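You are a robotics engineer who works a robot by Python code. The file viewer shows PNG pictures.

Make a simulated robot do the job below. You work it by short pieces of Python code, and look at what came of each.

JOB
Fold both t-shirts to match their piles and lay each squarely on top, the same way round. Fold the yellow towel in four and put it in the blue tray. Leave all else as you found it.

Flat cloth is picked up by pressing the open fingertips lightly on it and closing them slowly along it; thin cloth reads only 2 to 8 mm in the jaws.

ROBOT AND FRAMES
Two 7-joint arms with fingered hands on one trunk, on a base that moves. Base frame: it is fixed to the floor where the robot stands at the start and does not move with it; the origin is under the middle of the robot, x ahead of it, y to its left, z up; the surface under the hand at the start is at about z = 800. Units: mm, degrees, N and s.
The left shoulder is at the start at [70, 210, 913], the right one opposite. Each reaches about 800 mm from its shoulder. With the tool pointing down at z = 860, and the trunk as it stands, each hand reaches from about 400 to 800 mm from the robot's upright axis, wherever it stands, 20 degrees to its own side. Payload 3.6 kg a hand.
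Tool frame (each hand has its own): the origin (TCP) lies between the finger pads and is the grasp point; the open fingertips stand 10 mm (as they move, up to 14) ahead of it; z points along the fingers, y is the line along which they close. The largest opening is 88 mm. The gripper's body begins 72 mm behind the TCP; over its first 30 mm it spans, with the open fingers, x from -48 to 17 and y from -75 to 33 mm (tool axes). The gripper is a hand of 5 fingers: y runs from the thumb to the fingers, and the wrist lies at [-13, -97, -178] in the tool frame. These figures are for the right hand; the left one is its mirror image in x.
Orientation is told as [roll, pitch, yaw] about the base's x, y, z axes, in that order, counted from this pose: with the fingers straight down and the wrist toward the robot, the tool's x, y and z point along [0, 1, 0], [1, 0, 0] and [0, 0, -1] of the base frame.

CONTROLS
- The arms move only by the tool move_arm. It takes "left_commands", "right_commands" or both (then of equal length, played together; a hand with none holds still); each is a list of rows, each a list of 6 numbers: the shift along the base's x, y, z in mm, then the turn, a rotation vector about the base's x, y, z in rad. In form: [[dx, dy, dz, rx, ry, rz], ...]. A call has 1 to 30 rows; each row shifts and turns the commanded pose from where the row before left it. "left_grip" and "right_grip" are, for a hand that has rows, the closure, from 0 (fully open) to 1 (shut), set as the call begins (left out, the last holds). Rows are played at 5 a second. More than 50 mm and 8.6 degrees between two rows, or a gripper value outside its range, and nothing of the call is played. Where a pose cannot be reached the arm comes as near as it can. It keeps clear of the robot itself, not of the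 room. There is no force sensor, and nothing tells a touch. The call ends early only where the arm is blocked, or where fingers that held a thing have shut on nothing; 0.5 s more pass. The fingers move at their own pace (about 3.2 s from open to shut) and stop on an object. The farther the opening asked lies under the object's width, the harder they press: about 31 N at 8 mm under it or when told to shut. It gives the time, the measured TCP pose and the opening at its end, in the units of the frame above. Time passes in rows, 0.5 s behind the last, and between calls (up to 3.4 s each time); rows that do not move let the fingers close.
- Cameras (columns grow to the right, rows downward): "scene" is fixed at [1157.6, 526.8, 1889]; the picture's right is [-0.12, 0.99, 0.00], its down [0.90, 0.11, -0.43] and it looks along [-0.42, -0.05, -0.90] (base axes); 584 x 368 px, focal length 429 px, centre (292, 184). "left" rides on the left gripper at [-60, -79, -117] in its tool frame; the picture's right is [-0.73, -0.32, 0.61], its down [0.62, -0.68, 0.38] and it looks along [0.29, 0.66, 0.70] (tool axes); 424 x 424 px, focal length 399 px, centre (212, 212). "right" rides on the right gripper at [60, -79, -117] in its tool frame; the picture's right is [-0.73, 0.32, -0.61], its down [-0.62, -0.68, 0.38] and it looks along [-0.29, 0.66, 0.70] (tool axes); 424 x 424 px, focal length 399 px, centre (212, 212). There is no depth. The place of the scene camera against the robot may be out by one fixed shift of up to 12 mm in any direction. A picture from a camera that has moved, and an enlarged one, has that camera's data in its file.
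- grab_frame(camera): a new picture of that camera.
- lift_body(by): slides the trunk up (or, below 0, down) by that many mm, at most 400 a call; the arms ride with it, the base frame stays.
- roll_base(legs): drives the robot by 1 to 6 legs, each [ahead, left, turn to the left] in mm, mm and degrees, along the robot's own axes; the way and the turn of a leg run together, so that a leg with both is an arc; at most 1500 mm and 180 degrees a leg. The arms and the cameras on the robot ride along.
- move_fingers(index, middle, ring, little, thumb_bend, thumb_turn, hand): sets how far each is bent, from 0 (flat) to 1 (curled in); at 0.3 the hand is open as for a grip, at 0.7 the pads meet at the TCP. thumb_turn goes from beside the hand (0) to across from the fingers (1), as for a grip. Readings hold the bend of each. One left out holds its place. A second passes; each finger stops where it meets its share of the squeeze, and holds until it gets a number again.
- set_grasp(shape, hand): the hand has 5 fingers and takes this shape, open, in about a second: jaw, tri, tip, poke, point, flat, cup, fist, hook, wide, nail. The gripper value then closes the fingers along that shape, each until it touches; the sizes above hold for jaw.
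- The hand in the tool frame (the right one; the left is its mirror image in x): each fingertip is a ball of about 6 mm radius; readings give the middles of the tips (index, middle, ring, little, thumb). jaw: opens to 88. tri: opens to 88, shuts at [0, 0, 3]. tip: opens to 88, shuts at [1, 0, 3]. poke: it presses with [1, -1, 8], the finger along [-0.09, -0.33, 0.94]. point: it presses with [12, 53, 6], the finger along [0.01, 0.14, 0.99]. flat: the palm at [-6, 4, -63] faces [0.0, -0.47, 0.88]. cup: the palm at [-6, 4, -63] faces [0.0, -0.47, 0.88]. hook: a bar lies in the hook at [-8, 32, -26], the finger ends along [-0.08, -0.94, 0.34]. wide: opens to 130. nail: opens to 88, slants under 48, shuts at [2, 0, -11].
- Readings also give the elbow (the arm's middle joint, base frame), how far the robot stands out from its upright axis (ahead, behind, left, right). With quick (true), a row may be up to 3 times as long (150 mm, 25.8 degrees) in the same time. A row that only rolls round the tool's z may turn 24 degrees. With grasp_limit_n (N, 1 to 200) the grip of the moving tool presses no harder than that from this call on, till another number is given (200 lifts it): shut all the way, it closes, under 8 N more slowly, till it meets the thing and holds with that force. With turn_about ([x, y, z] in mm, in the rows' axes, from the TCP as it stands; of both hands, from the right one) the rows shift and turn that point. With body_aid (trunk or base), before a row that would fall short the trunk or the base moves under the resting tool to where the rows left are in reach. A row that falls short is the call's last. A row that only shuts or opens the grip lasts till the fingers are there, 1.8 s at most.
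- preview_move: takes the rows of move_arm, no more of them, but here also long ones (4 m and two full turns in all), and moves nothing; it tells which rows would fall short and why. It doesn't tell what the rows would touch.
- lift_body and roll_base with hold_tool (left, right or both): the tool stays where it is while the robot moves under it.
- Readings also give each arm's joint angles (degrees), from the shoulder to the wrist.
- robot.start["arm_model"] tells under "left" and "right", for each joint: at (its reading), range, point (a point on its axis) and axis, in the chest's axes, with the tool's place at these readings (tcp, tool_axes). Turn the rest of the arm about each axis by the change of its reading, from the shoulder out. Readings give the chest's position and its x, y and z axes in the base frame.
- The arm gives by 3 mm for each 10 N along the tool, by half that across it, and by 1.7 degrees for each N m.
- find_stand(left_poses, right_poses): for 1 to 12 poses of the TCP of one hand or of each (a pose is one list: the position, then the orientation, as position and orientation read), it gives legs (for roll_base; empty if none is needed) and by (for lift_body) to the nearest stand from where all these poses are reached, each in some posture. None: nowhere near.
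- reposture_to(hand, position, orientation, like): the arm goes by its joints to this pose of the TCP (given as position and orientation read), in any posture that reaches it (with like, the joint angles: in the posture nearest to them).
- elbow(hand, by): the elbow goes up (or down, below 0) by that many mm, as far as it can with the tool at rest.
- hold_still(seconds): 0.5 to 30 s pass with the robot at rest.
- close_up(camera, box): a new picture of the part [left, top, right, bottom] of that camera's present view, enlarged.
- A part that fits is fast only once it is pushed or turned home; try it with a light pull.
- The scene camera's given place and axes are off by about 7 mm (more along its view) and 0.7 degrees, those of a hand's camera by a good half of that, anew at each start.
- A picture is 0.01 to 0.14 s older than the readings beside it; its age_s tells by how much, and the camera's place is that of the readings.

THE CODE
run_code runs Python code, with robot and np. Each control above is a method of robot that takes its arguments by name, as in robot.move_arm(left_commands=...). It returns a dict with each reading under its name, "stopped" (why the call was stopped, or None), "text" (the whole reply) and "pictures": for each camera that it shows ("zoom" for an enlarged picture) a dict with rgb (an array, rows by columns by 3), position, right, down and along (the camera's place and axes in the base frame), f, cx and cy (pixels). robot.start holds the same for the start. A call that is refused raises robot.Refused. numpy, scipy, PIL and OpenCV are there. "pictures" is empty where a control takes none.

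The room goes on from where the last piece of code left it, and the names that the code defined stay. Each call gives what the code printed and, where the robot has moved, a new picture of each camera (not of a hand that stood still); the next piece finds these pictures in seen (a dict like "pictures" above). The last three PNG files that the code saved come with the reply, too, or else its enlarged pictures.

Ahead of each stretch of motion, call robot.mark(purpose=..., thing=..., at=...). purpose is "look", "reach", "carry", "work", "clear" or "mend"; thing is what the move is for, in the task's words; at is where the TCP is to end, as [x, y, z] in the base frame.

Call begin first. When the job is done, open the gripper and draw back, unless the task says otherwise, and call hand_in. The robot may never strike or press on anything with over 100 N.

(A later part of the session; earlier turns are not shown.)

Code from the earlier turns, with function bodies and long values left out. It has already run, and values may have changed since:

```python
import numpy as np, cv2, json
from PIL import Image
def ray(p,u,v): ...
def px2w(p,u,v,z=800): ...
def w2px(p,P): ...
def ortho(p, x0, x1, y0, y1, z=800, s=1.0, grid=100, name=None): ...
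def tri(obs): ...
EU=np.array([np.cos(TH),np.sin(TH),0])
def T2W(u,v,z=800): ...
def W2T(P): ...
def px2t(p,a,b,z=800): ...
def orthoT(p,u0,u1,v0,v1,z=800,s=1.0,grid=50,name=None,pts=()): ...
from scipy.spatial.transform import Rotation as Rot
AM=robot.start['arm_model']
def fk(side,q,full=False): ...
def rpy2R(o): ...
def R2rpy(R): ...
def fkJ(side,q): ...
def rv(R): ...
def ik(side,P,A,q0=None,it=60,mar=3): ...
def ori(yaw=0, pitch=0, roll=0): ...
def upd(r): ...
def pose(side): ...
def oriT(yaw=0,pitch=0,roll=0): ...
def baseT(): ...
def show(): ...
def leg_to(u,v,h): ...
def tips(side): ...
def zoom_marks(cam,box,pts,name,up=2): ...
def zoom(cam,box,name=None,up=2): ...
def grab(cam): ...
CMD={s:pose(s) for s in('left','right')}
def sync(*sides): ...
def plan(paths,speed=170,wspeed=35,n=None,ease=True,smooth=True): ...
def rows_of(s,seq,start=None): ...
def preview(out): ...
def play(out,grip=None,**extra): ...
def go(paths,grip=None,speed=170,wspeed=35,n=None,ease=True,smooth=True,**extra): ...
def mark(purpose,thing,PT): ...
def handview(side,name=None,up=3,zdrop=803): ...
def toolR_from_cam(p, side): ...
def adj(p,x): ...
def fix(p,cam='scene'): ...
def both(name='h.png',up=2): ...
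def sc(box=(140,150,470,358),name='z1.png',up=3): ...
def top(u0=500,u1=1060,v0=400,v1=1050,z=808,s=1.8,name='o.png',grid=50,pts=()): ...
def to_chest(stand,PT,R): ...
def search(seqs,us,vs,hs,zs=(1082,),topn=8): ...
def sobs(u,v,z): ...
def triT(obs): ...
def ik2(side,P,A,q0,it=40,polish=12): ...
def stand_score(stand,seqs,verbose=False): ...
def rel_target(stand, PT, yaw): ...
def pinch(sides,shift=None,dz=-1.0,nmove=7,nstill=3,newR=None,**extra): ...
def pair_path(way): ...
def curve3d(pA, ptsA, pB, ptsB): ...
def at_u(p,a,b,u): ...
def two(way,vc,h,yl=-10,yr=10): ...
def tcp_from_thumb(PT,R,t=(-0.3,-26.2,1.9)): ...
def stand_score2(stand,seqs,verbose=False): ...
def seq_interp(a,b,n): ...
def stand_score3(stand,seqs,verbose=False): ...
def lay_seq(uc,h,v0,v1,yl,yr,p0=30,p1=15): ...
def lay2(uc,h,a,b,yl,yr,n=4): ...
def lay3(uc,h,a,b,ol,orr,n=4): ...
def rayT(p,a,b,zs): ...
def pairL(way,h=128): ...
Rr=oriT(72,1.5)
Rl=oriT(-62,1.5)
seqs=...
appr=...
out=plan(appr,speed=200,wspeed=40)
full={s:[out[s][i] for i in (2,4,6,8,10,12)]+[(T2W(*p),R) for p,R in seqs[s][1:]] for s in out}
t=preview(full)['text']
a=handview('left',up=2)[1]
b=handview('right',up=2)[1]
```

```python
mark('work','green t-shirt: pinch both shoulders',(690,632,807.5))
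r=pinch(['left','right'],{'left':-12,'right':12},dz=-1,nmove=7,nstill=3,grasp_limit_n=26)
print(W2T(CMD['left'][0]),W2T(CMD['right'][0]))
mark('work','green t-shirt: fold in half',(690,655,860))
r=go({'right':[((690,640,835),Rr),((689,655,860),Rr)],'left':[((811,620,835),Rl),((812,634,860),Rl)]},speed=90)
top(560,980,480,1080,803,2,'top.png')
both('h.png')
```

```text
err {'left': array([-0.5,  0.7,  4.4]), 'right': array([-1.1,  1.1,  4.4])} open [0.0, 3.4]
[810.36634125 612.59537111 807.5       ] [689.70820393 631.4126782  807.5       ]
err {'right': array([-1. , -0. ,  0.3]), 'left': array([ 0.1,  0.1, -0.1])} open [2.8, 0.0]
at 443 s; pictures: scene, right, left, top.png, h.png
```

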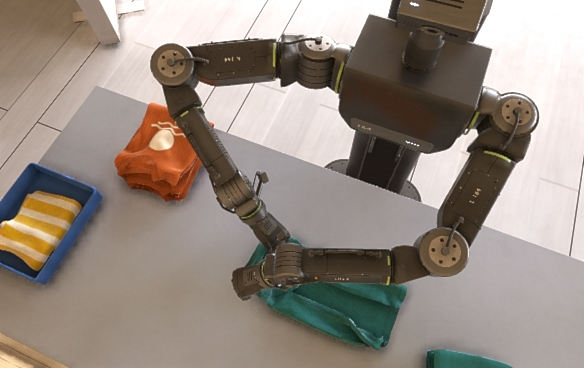

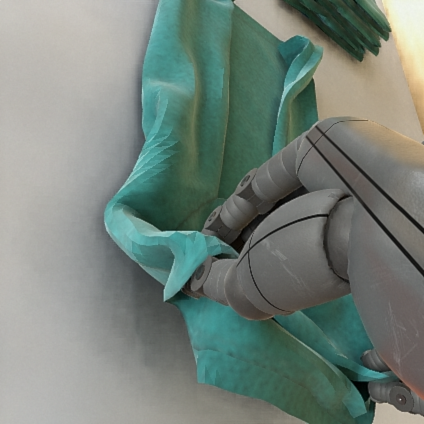

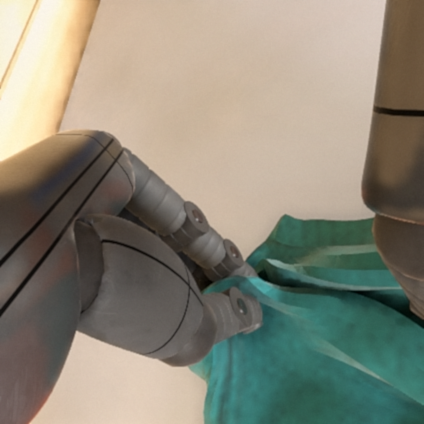

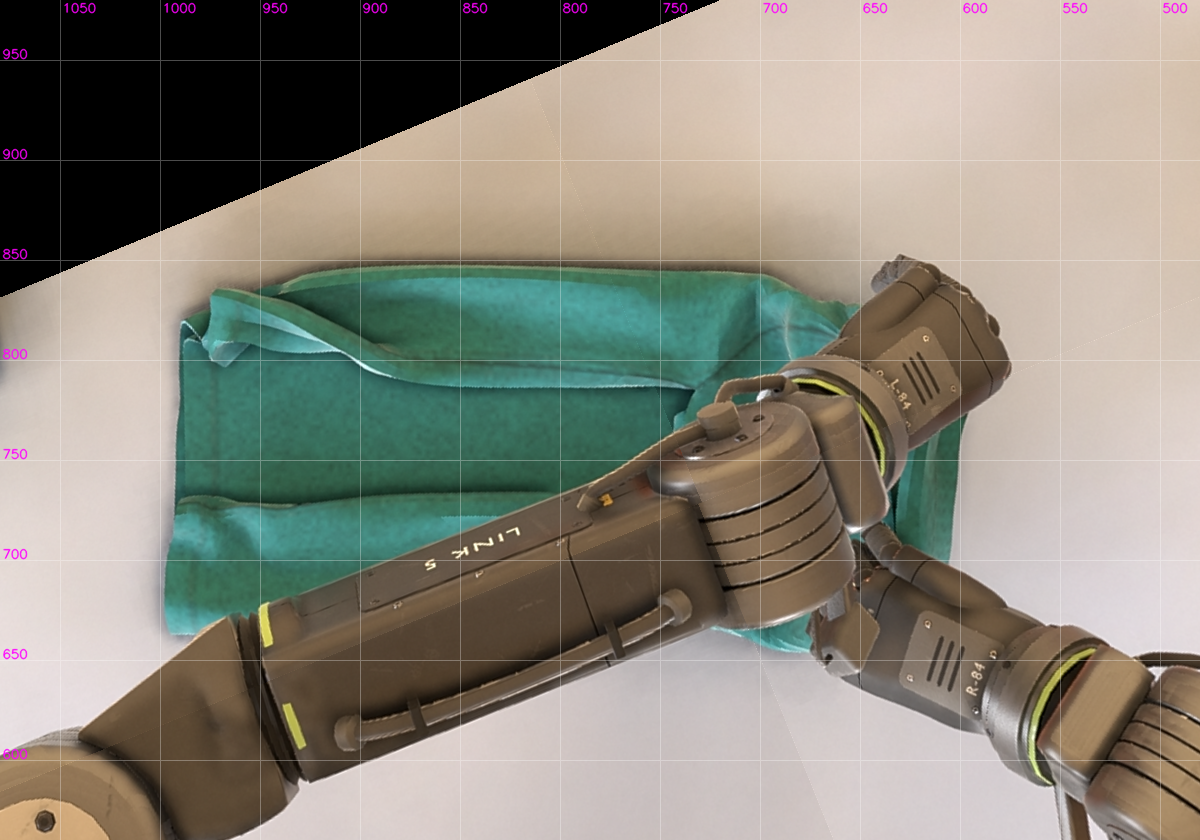

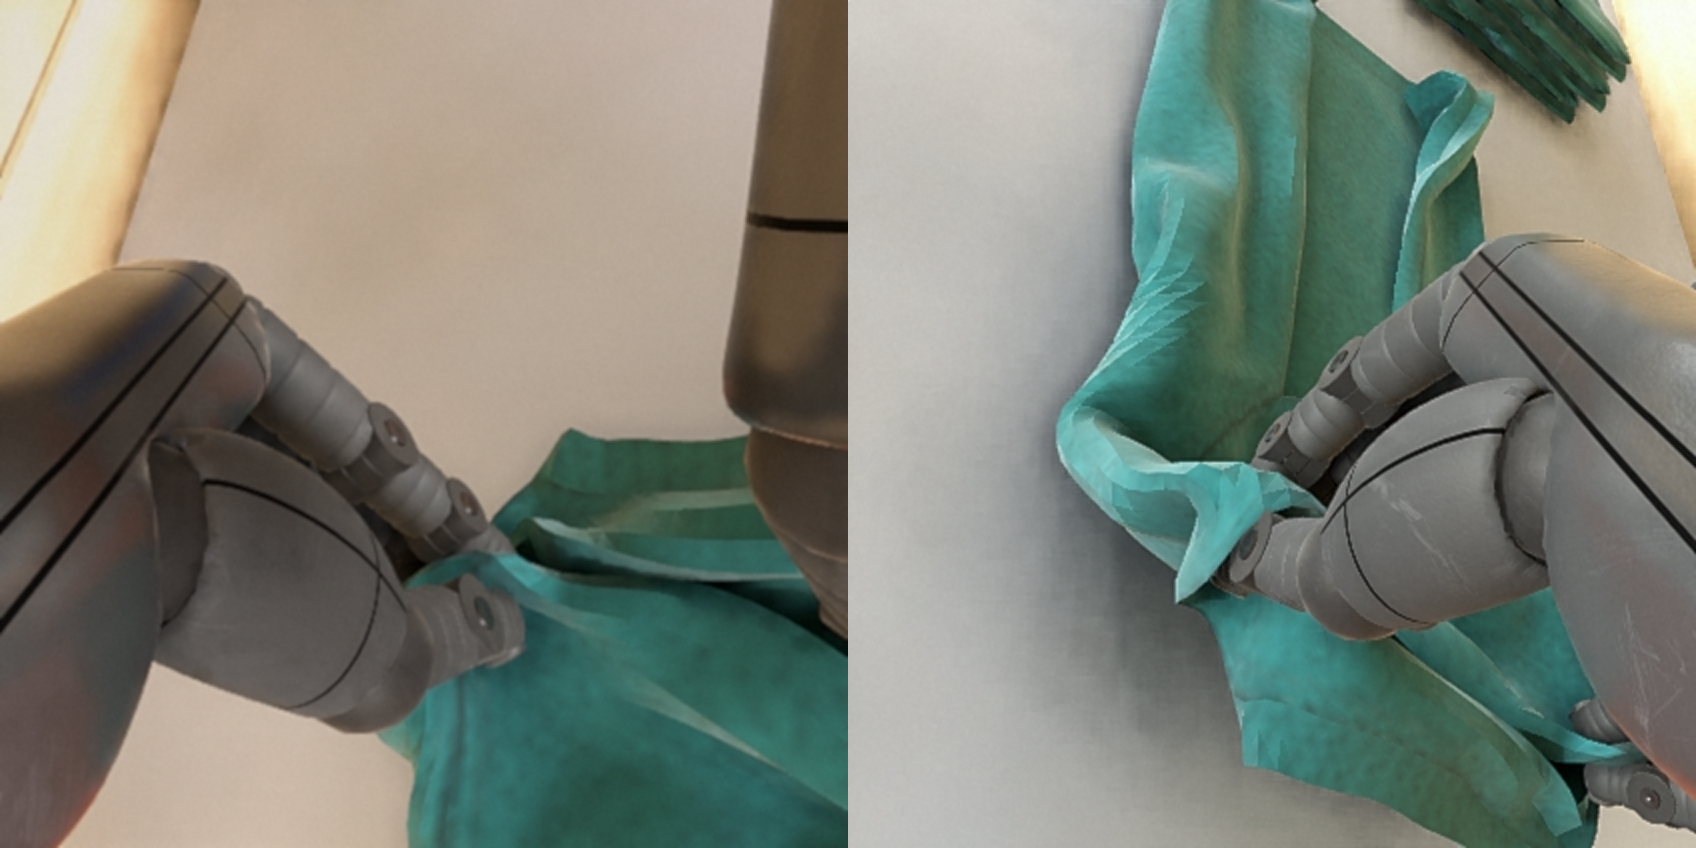

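```python
def tilt(R,a):  # turn about the u axis; a>0: fingertips trail toward -v
    return Rot.from_rotvec(-np.radians(a)*EU).as_matrix()@R
print(W2T(tilt(Rr,30)[:,2]), W2T(tilt(Rl,30)[:,2]), W2T(tilt(Rr,30)[:,1]))
p={'right':[((688,705,905),tilt(Rr,5)),((688,785,924),tilt(Rr,15)),((688,850,900),tilt(Rr,25)),((688,878,875),tilt(Rr,28))],
   'left':[((812,692,918),tilt(Rl,5)),((812,785,942),tilt(Rl,15)),((812,860,915),tilt(Rl,25)),((812,892,884),tilt(Rl,28))]}
out=plan(p,speed=130)
t=preview(out)['text']
```

```text
[ 0.00808912 -0.4782683  -0.87817652] [ 0.01228933 -0.519845   -0.8541722 ] [ 0.3089111   0.83644534 -0.4526954 ]
every row is in reach
left fingertips at the last pose, as now bent (base frame): [[1016.0, 639.0, 883.0], [1029.0, 641.0, 879.0], [1044.0, 647.0, 878.0], [1057.0, 653.0, 884.0], [1018.0, 650.0, 877.0]]
right fingertips at the last pose, as now bent (base frame): [[900.0, 672.0, 868.0], [908.0, 663.0, 869.0], [919.0, 655.0, 876.0], [932.0, 654.0, 886.0], [895.0, 660.0, 874.0]]
at 443 s; pictures: scene
```

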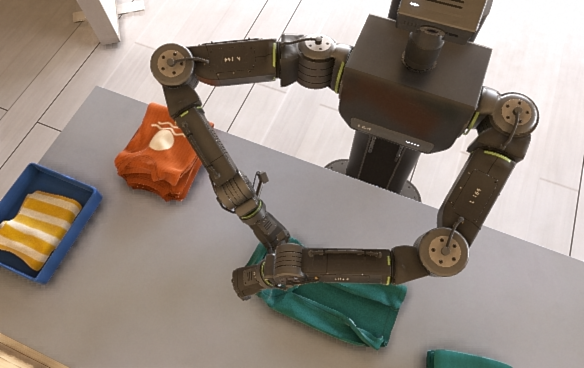

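```python
mark('work','green t-shirt: fold in half',(688,840,902))
p={'right':[((688,705,903),tilt(Rr,5)),((688,780,921),tilt(Rr,15)),((688,840,902),tilt(Rr,24))],
   'left':[((812,692,916),tilt(Rl,5)),((812,780,938),tilt(Rl,15)),((812,850,916),tilt(Rl,24))]}
r=go(p,speed=130)
top(560,980,580,1080,803,2,'top.png')
both('h.png')
```

```text
err {'right': array([-1.2, -0.4, -0.5]), 'left': array([-0. ,  0.4, -0.8])} open [2.8, 0.0]
at 446 s; pictures: scene, right, left, top.png, h.png
```

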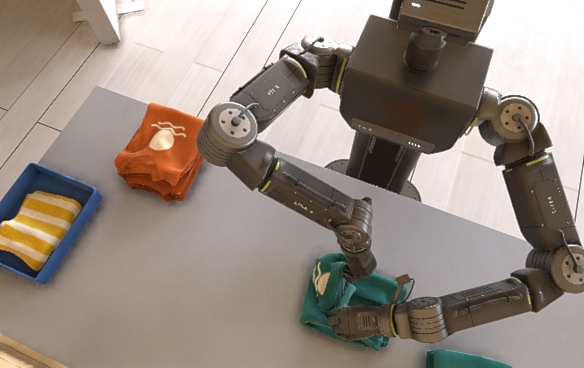

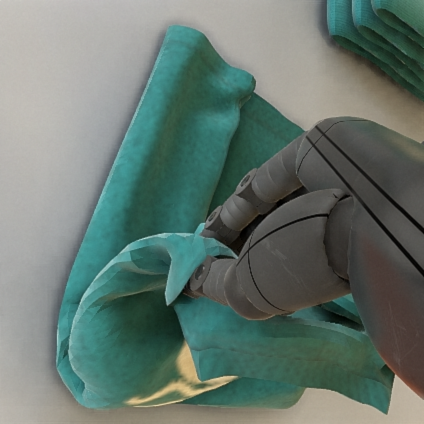

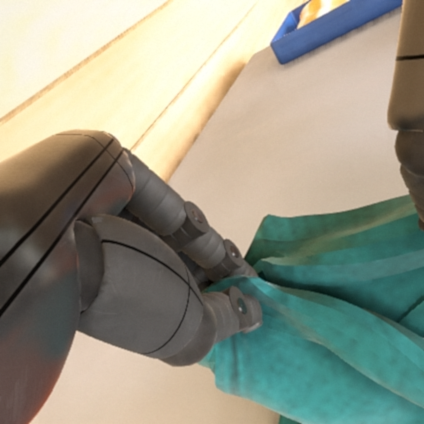

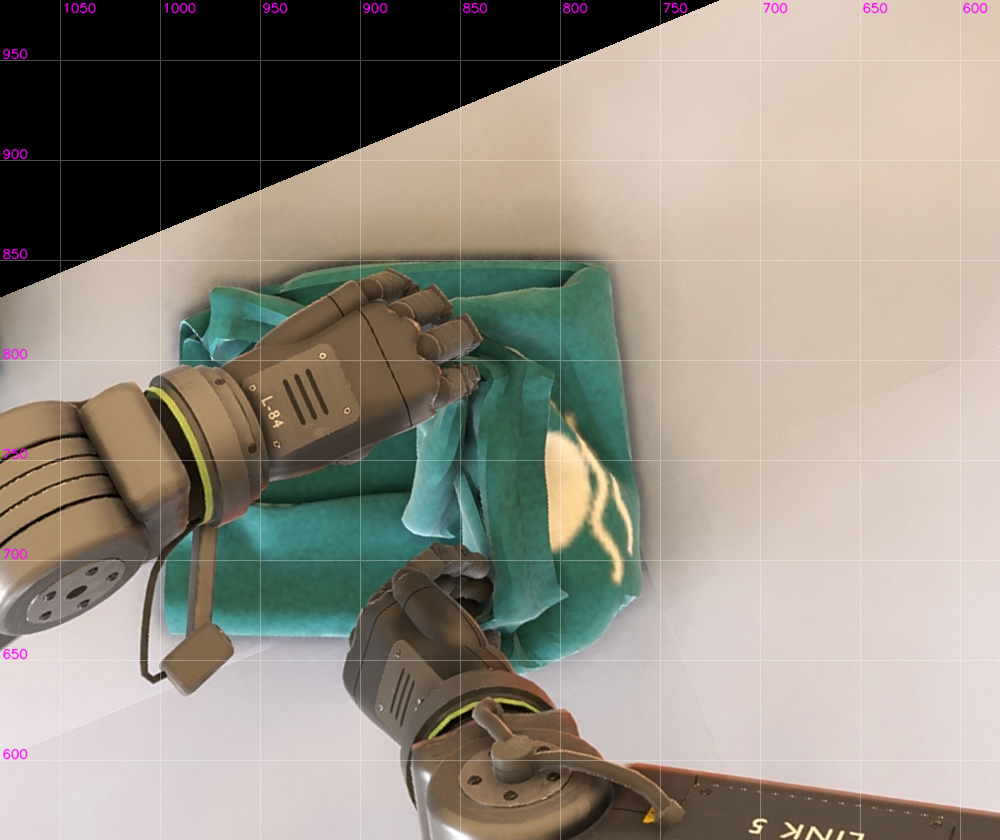

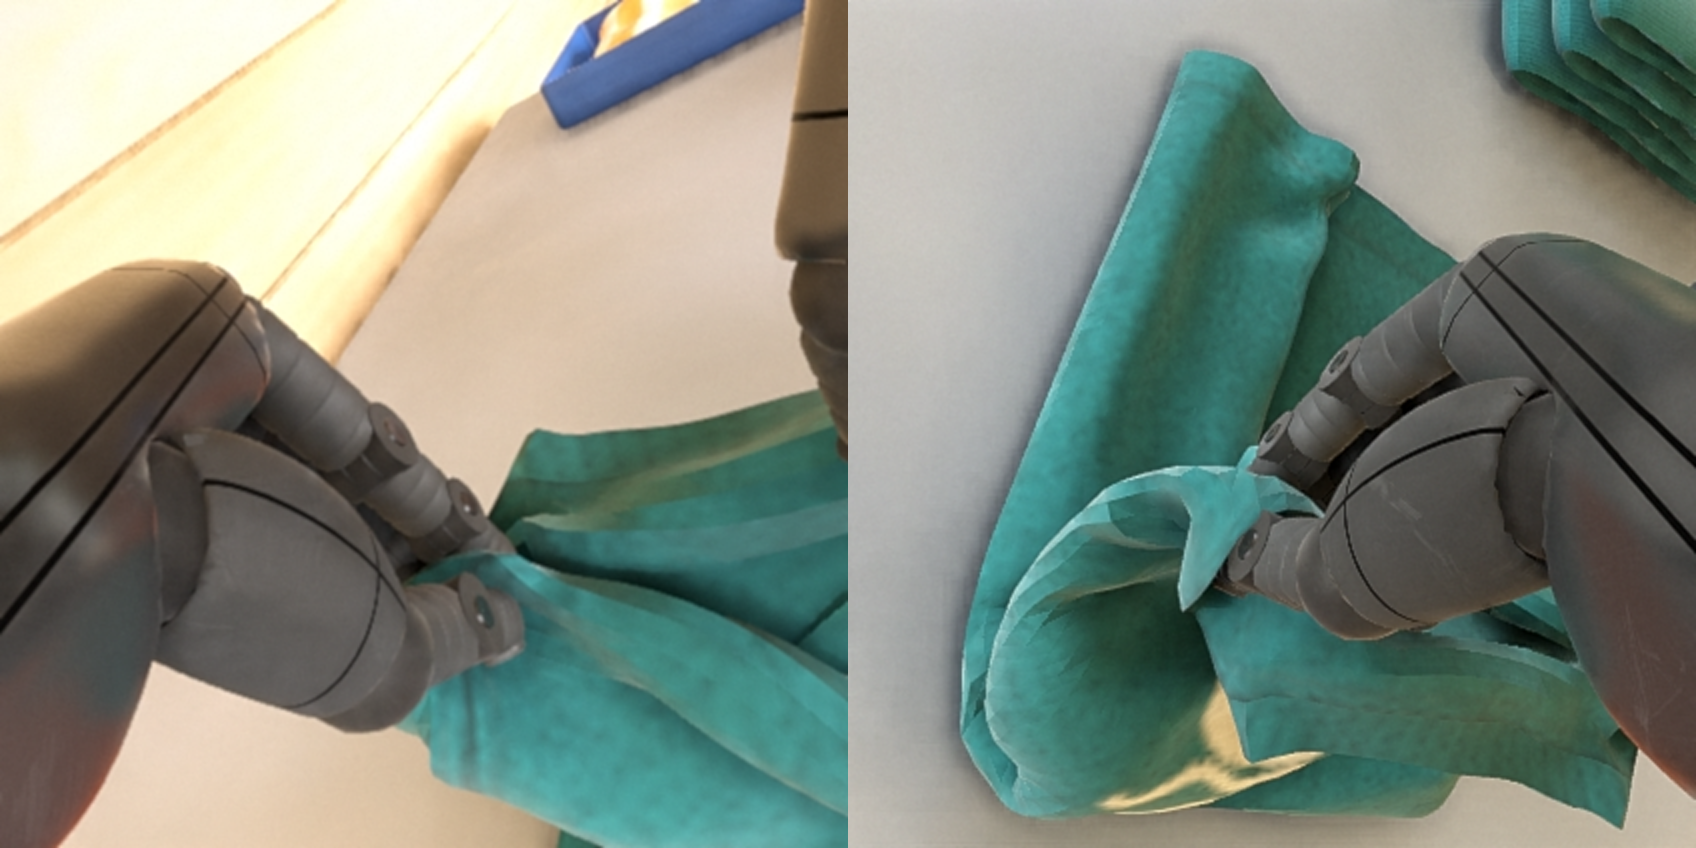

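```python
mark('work','green t-shirt: fold in half',(689,888,864))
p={'right':[((689,888,864),tilt(Rr,33))],'left':[((815,888,870),tilt(Rl,33))]}
out=plan(p,speed=90)
if 'every row is in reach' in preview(out)['text']: r=play(out)
top(560,980,680,1080,803,2,'top.png')
both('h.png')
```

```text
every row is in reach
left fingertips at the last pose, as now bent (base frame): [[1018.0, 634.0, 869.0], [1031.0, 636.0, 863.0], [1046.0, 642.0, 863.0], [1059.0, 649.0, 868.0], [1020.0, 644.0, 863.0]]
right fingertips at the last pose, as now bent (base frame): [[903.0, 680.0, 856.0], [911.0, 671.0, 858.0], [922.0, 664.0, 865.0], [936.0, 664.0, 875.0], [898.0, 669.0, 864.0]]
err {'right': array([-1.5, -0.6,  0. ]), 'left': array([-0.1, -0. , -0.9])} open [2.8, 0.0]
at 448 s; pictures: scene, right, left, top.png, h.png
```

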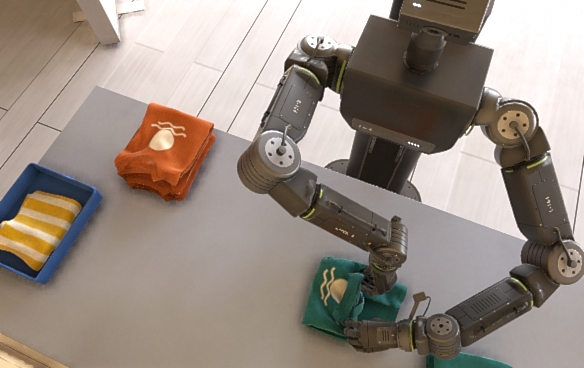

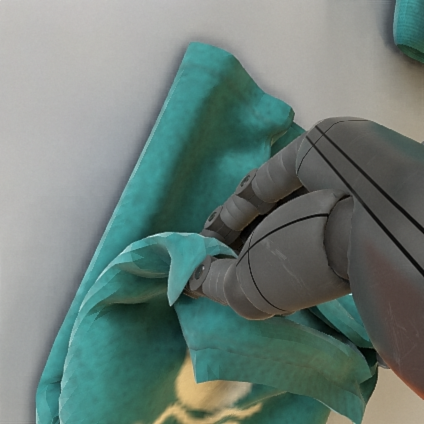

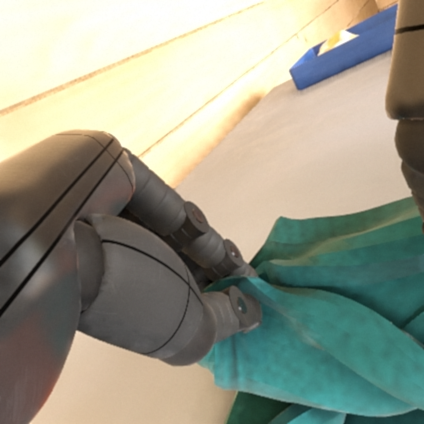

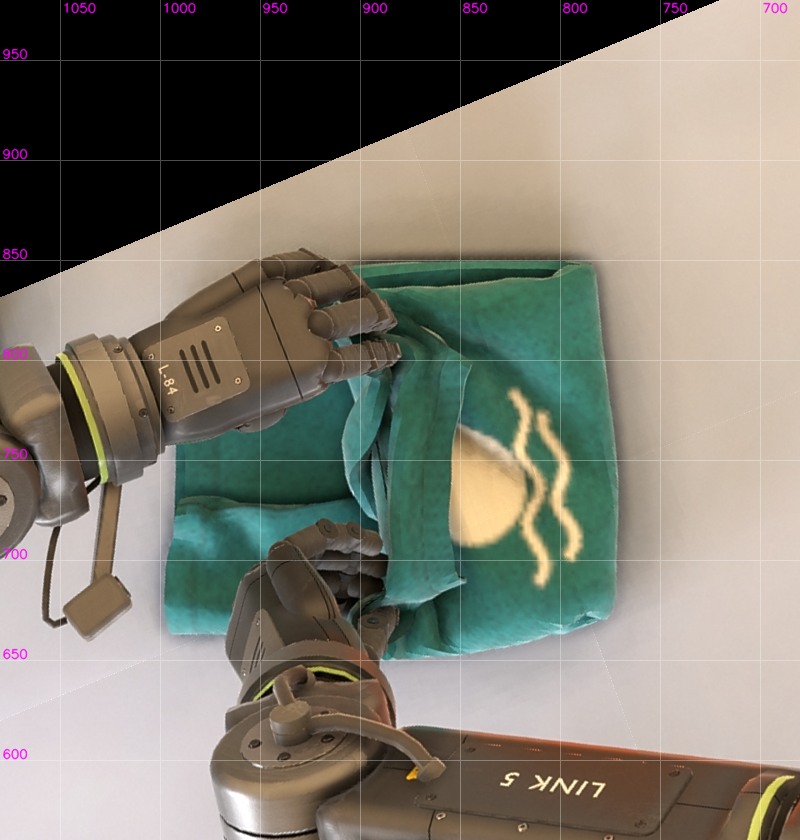

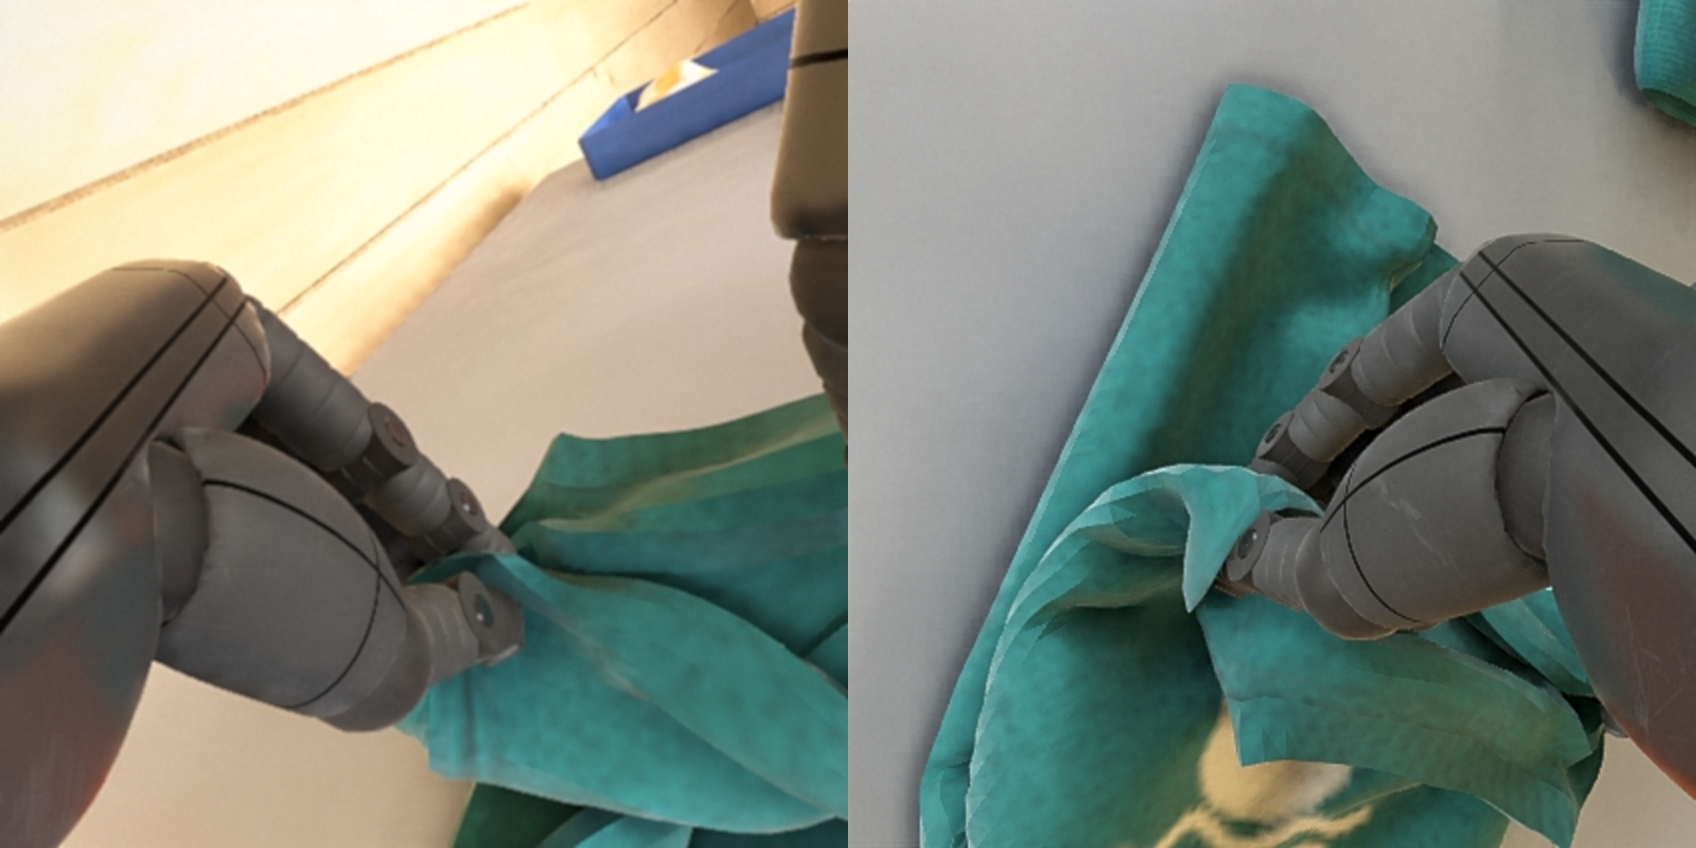

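```python
mark('work','green t-shirt: fold in half',(691,901,852))
r=go({'right':[((691,901,853),tilt(Rr,33))],'left':[((817,896,858),tilt(Rl,33))]},speed=60)
mark('clear','green t-shirt: let go of the shoulders',(692,912,852))
r=go({'right':[((693,912,853),tilt(Rr,24))],'left':[((815,907,857),tilt(Rl,24))]},grip={'left':0.45,'right':0.45},n=9,ease=False)
top(560,980,680,1080,803,2,'top.png')
both('h.png')
```

```text
err {'right': array([-1.2,  0.4,  0. ]), 'left': array([-0.6,  0.1, -1. ])} open [2.8, 0.0]
err {'right': array([-1.4, -0.3,  0. ]), 'left': array([ 0.3, -0.2, -0.7])} open [48.8, 47.2]
at 452 s; pictures: scene, right, left, top.png, h.png
```

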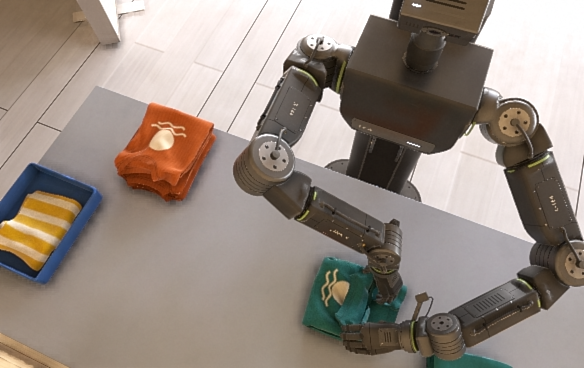

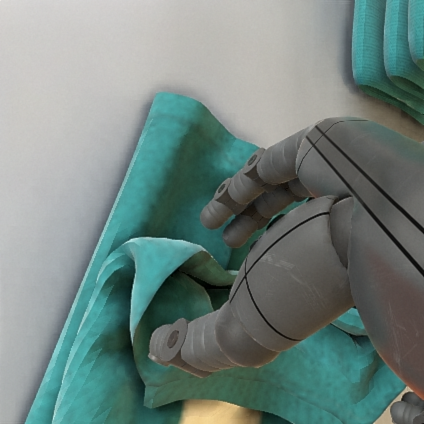

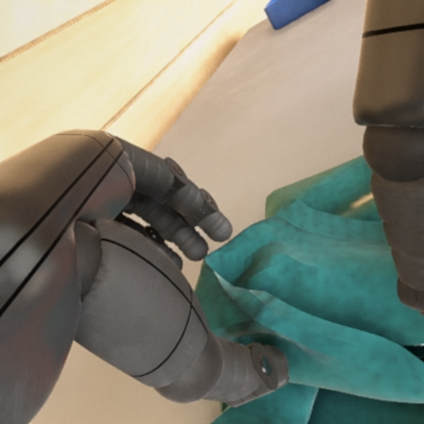

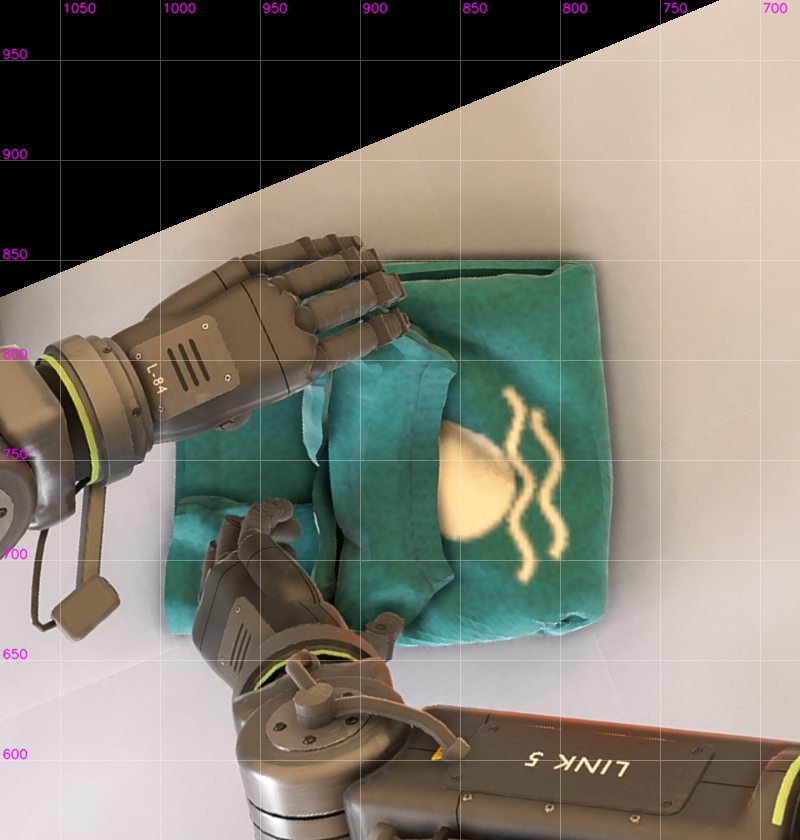

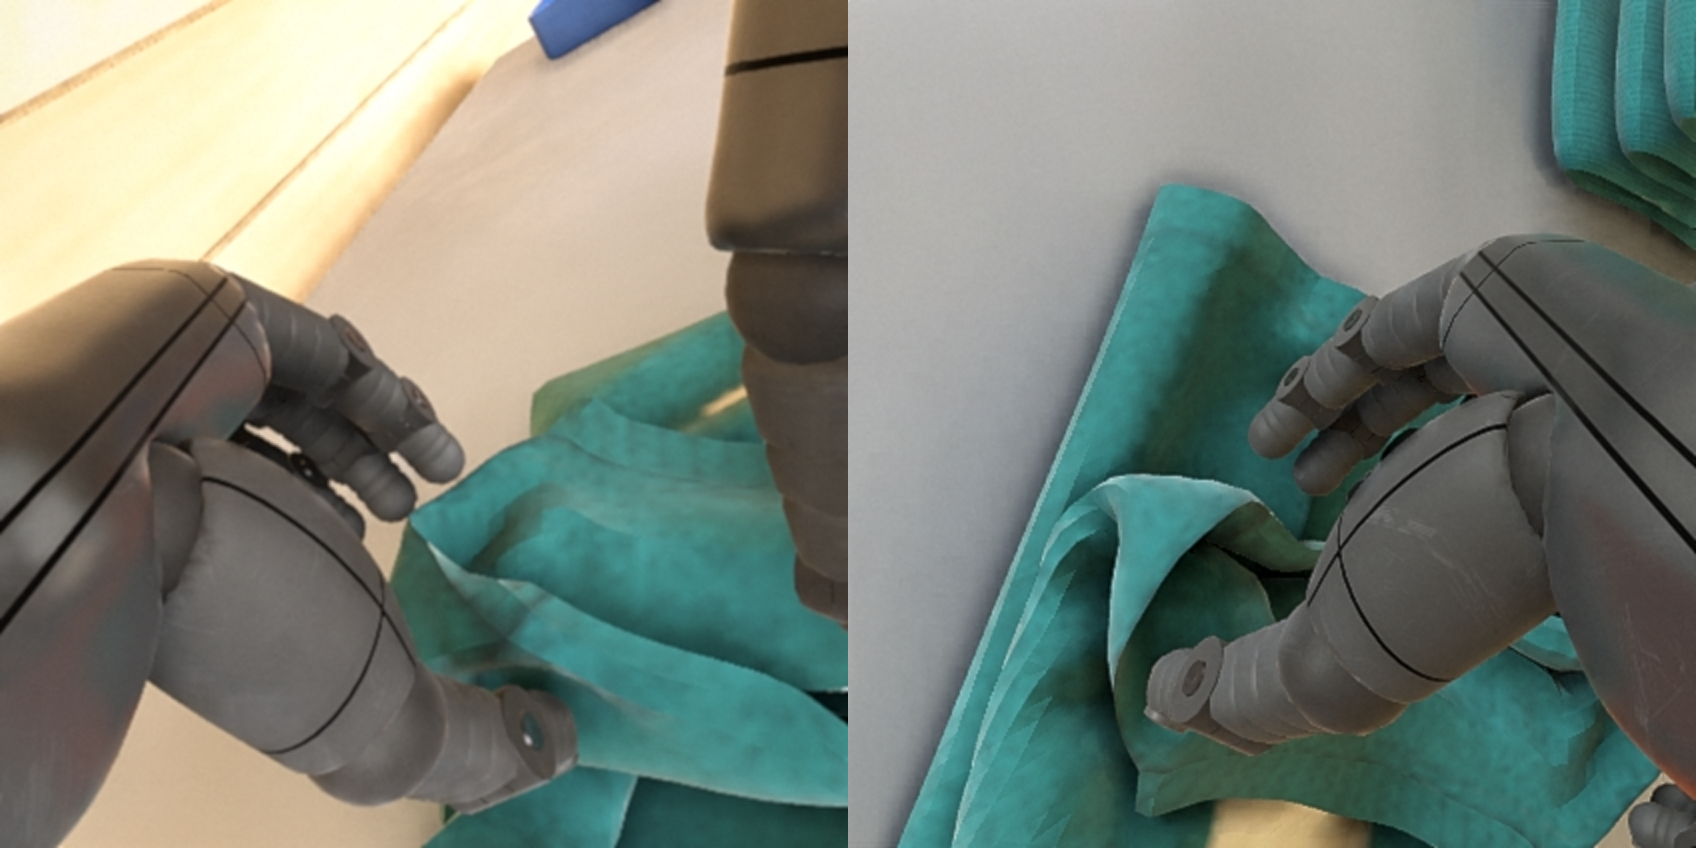

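```python
ps=zoom('scene',[295,250,415,350],'zs.png',up=2)
pr=zoom('right',[60,180,424,424],'zr.png',up=2)
pl=zoom('left',[180,130,424,424],'zl.png',up=2)
print(ps['rgb'].shape,pr['rgb'].shape,pl['rgb'].shape)
print(W2T(tips('left')).round(), W2T(tips('right')).round())
```

```text
(368, 584, 3) (424, 424, 3) (424, 424, 3)
[[825. 879. 867.]
 [837. 885. 864.]
 [851. 892. 864.]
 [862. 900. 872.]
 [801. 930. 841.]] [[696. 938. 838.]
 [709. 935. 840.]
 [723. 932. 845.]
 [735. 933. 855.]
 [682. 883. 861.]]
at 452 s; pictures: zs.png, zr.png, zl.png
```

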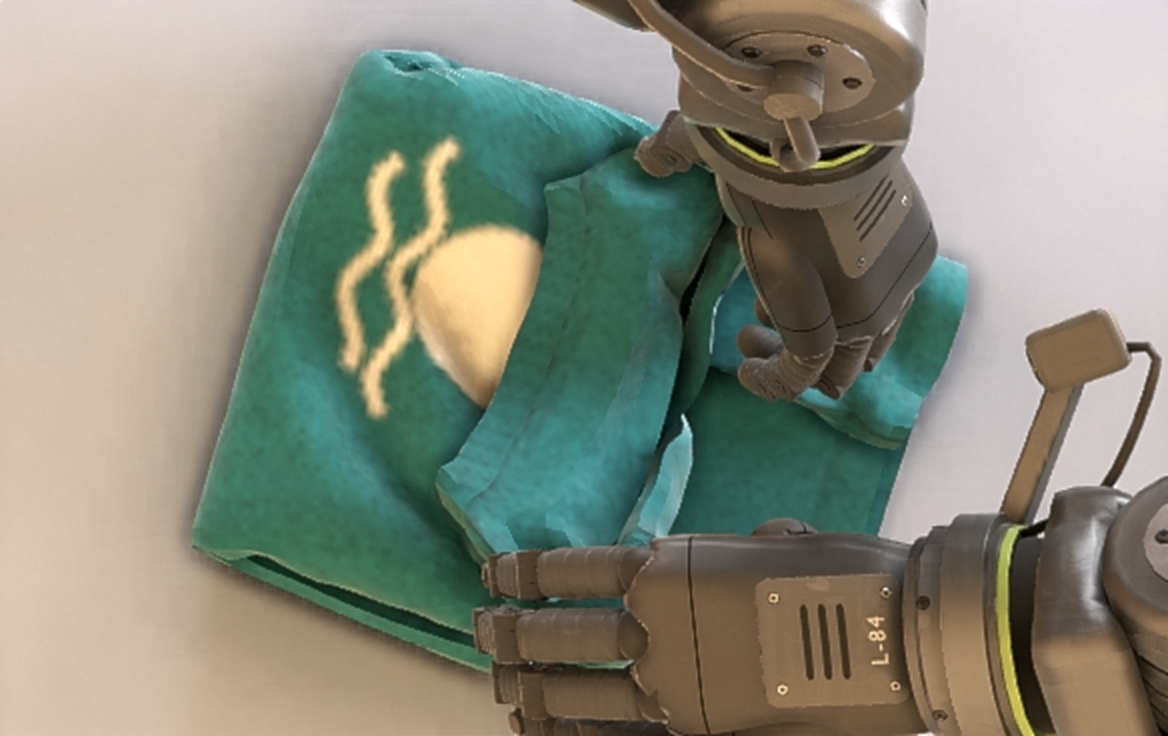

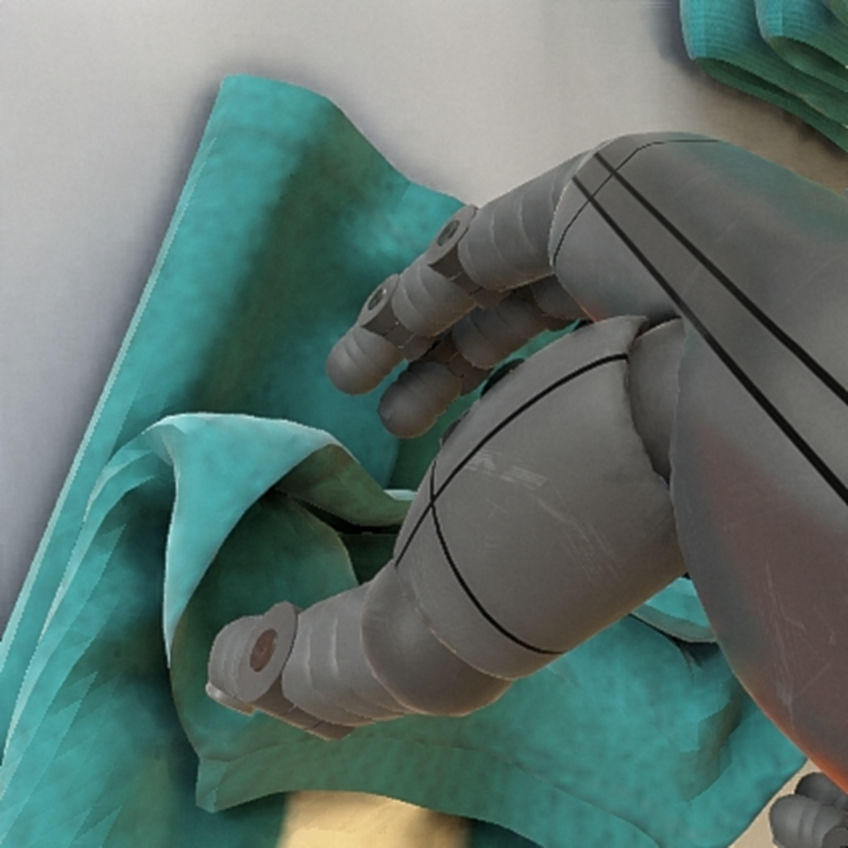

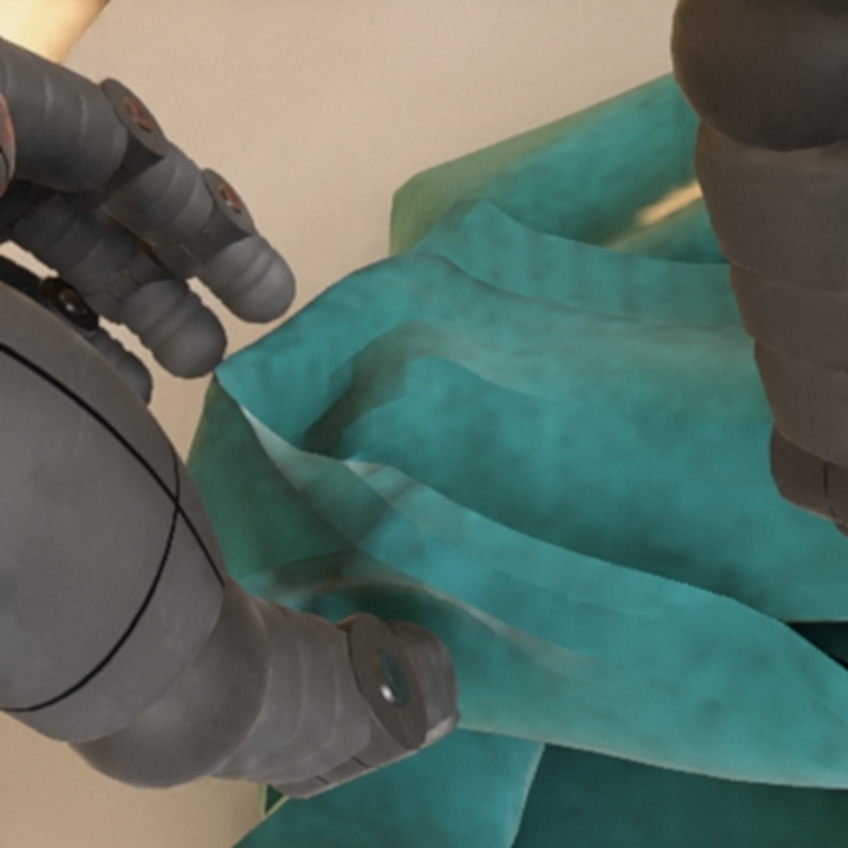

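```python
print('near collar tip',triT([(ps,545/2,186/2),(pr,205/2,810/2)]))
print('near collar base',triT([(ps,582/2,174/2),(pr,200/2,757/2)]))
print('far collar tip',triT([(ps,441/2,467/2),(pl,485/2,202/2)]), triT([(ps,436/2,485/2),(pl,460/2,205/2)]))
for nm,pic,a,b in [('far sh',pl,216,370),('near sh',pr,168,665),('near peak',pr,160,420),('near peak2',pr,330,435)]:
    print(nm,[np.round(px2t(pic,a/2,b/2,z)[:2]).tolist() for z in (830,840,850,860)])
# print edge: left end of circle where it meets the collar in right view
for z in (810,820,830,840):
    print(z,np.round(px2t(pr,285/2,830/2,z)),np.round(px2t(ps,520/2,230/2,z)),np.round(px2t(ps,490/2,226/2,z)), '|', np.round(px2t(pr,468/2,835/2,z)),np.round(px2t(ps,485/2,405/2,z)))
print('wave', triT([(ps,378/2,412/2),(pl,640/2,220/2)]))
```

```text
near collar tip (array([699.6, 853.1, 830.8]), array([1.4, 1.4]))
near collar base (array([692.4, 863. , 836. ]), array([1.3, 1.3]))
far collar tip (array([800.8, 849.7, 850. ]), array([0.8, 0.8])) (array([806. , 849.7, 850.4]), array([1.6, 1.6]))
far sh [[870.0, 852.0], [858.0, 864.0], [846.0, 876.0], [834.0, 889.0]]
near sh [[684.0, 877.0], [679.0, 878.0], [674.0, 880.0], [670.0, 881.0]]
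near peak [[667.0, 916.0], [663.0, 915.0], [659.0, 914.0], [656.0, 913.0]]
near peak2 [[700.0, 925.0], [695.0, 924.0], [689.0, 922.0], [683.0, 921.0]]
810 [732. 847. 810.] [711. 850. 810.] [714. 840. 810.] | [784. 852. 810.] [770. 858. 810.]
820 [725. 850. 820.] [714. 849. 820.] [716. 840. 820.] | [774. 855. 820.] [772. 858. 820.]
830 [718. 853. 830.] [716. 849. 830.] [718. 839. 830.] | [764. 858. 830.] [774. 857. 830.]
840 [711. 856. 840.] [718. 849. 840.] [721. 839. 840.] | [754. 860. 840.] [776. 857. 840.]
wave (array([787.8, 825.9, 821.4]), array([0.4, 0.4]))
at 452 s; pictures: none, as the robot has not moved
```

```python
RL2=oriT(-83,-12); RR2=oriT(80,8)
p={'left':[((806,900,885),oriT(-70,8)),((788,882,880),oriT(-80,-8)),((784,882,858),RL2)],
   'right':[((690,908,880),oriT(75,-8)),((688,900,878),oriT(79,4)),((688,900,860),RR2)]}
out=plan(p,speed=90,wspeed=30)
print(len(out['left']))
chk={'left':out['left']+[(T2W(784,882,843),RL2),(T2W(784,950,852),RL2),(T2W(784,990,845),RL2)],'right':out['right']+[(T2W(688,900,843),RR2),(T2W(688,950,852),RR2),(T2W(688,990,845),RR2)]}
t=preview(chk)['text']
if 'every row is in reach' in t:
    mark('reach','green t-shirt: behind the folded-back collar',(784,882,858))
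    r=play(out,grip={'left':0.02,'right':0.05})
    print(W2T(tips('left')).round(), W2T(tips('right')).round())
    a=handview('left',up=2,zdrop=828)[1]; b=handview('right',up=2,zdrop=830)[1]
    Image.fromarray(np.hstack([a,b])).save('h.png')
    top(560,980,680,1080,830,2,'top.png')
```

```text
9
every row is in reach
left fingertips at the last pose, as now bent (base frame): [[1011.0, 717.0, 835.0], [1025.0, 715.0, 835.0], [1038.0, 711.0, 838.0], [1049.0, 705.0, 847.0], [1025.0, 775.0, 848.0]]
right fingertips at the last pose, as now bent (base frame): [[935.0, 800.0, 846.0], [947.0, 794.0, 846.0], [960.0, 787.0, 849.0], [972.0, 782.0, 859.0], [913.0, 743.0, 838.0]]
err {'left': array([-0.2, -1. , -0.2]), 'right': array([-1.8, -1. , -0.1])} open [80.2, 80.8]
[[785. 833. 846.]
 [799. 835. 844.]
 [811. 837. 847.]
 [826. 836. 863.]
 [778. 928. 866.]] [[689. 945. 864.]
 [704. 943. 863.]
 [718. 942. 866.]
 [730. 936. 881.]
 [677. 853. 851.]]
at 454 s; pictures: scene, right, left, h.png, top.png
```

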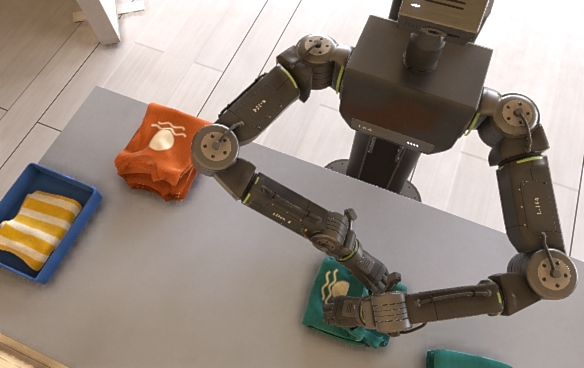

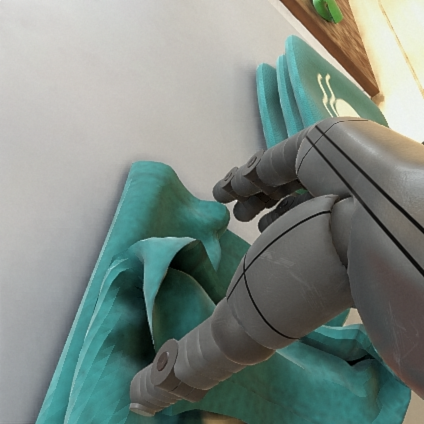

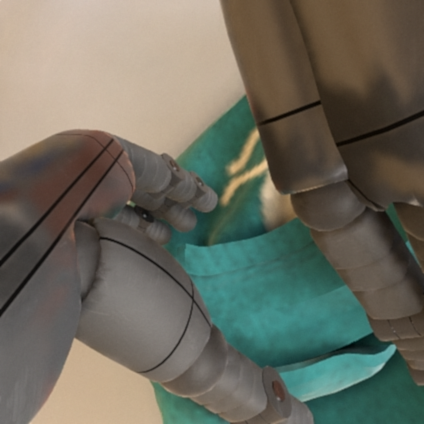

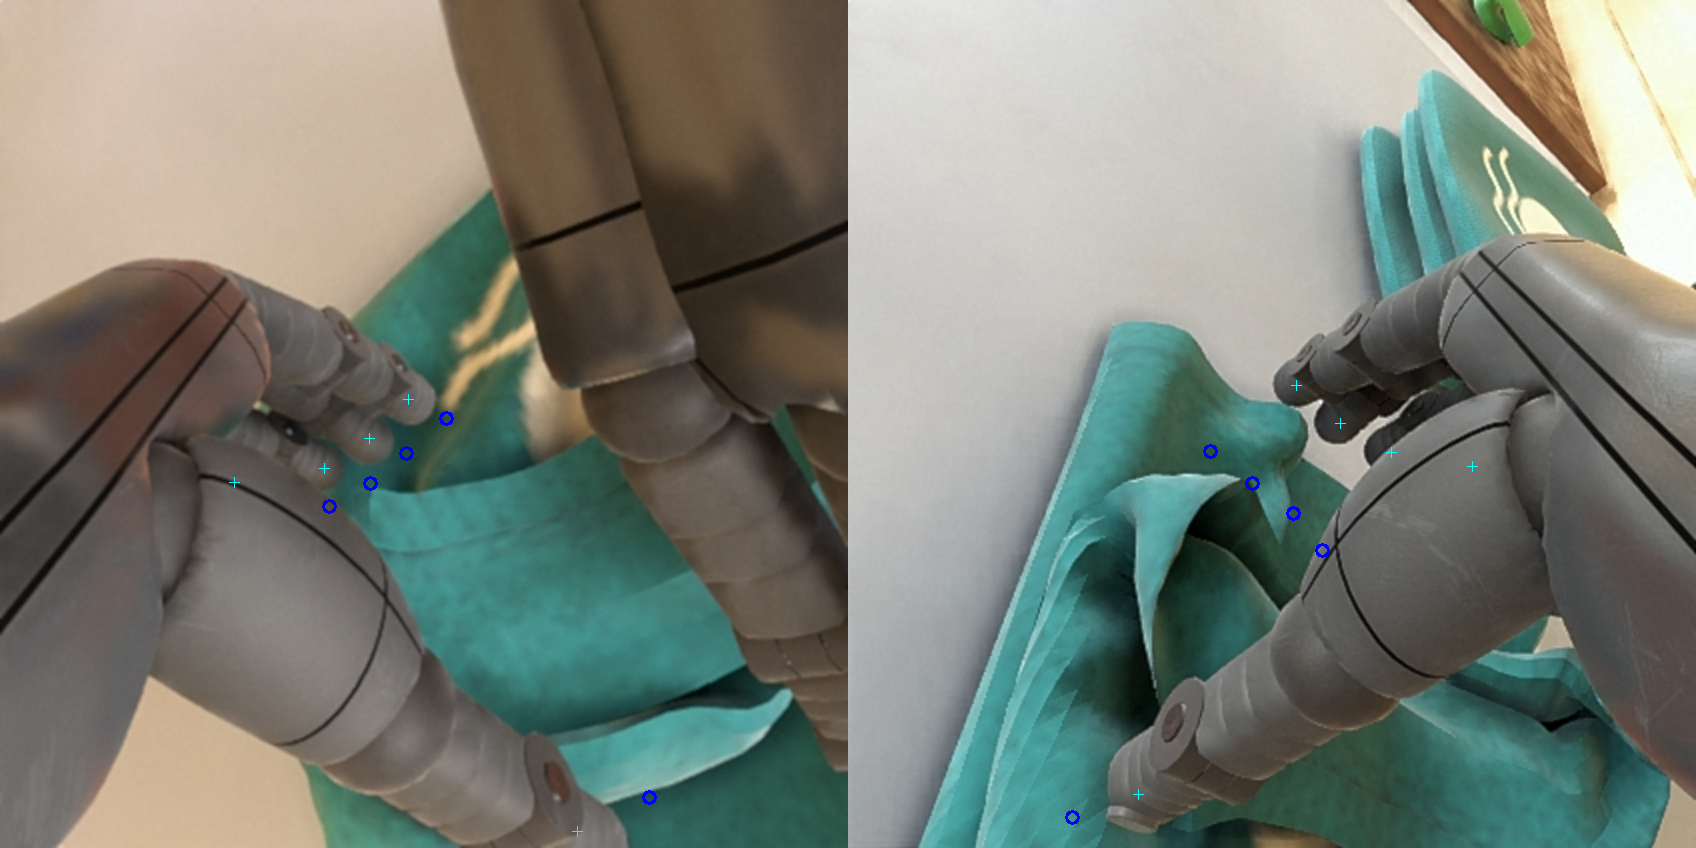

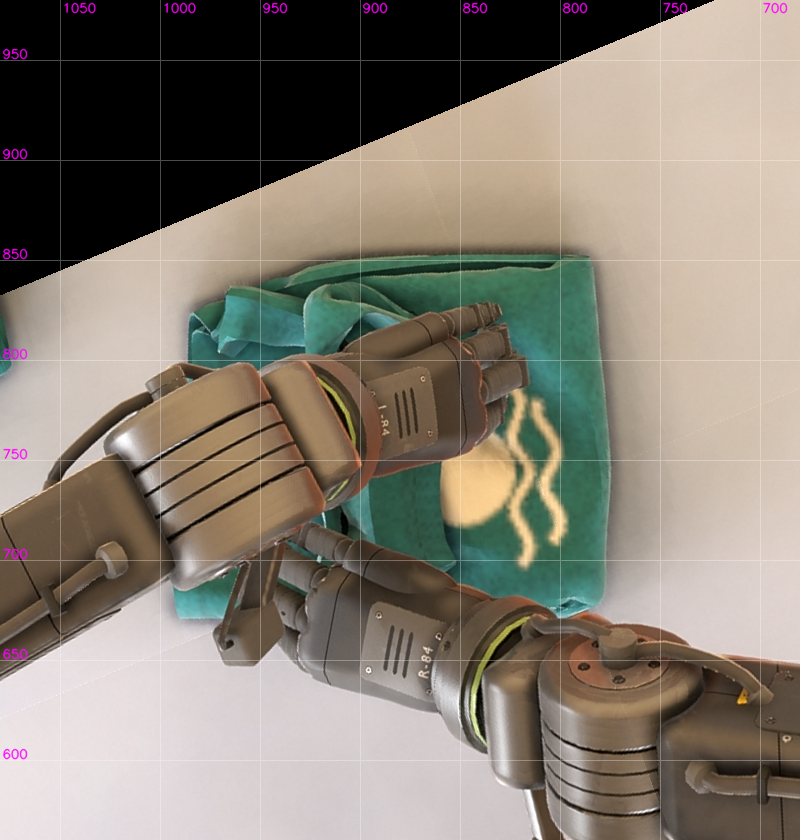

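```python
mark('work','green t-shirt: flip the collar forward',(786,945,853))
p={'left':[((785,884,845),RL2),((786,910,846),RL2),((786,945,853),RL2)],
   'right':[((688,902,843),RR2),((689,926,844),RR2),((689,958,851),RR2)]}
r=go(p,speed=60)
print(W2T(tips('left')).round(), W2T(tips('right')).round())
both('h.png')
top(560,980,680,1080,830,2,'top.png')
```

```text
err {'left': array([-0.3, -0.4, -1. ]), 'right': array([-1.2, -0.1, -0.5])} open [80.2, 80.8]
[[787. 897. 840.]
 [801. 899. 839.]
 [813. 900. 841.]
 [828. 899. 858.]
 [780. 992. 860.]] [[ 691. 1004.  854.]
 [ 705. 1002.  854.]
 [ 720. 1001.  857.]
 [ 731.  995.  872.]
 [ 679.  912.  842.]]
at 456 s; pictures: scene, right, left, h.png, top.png
```

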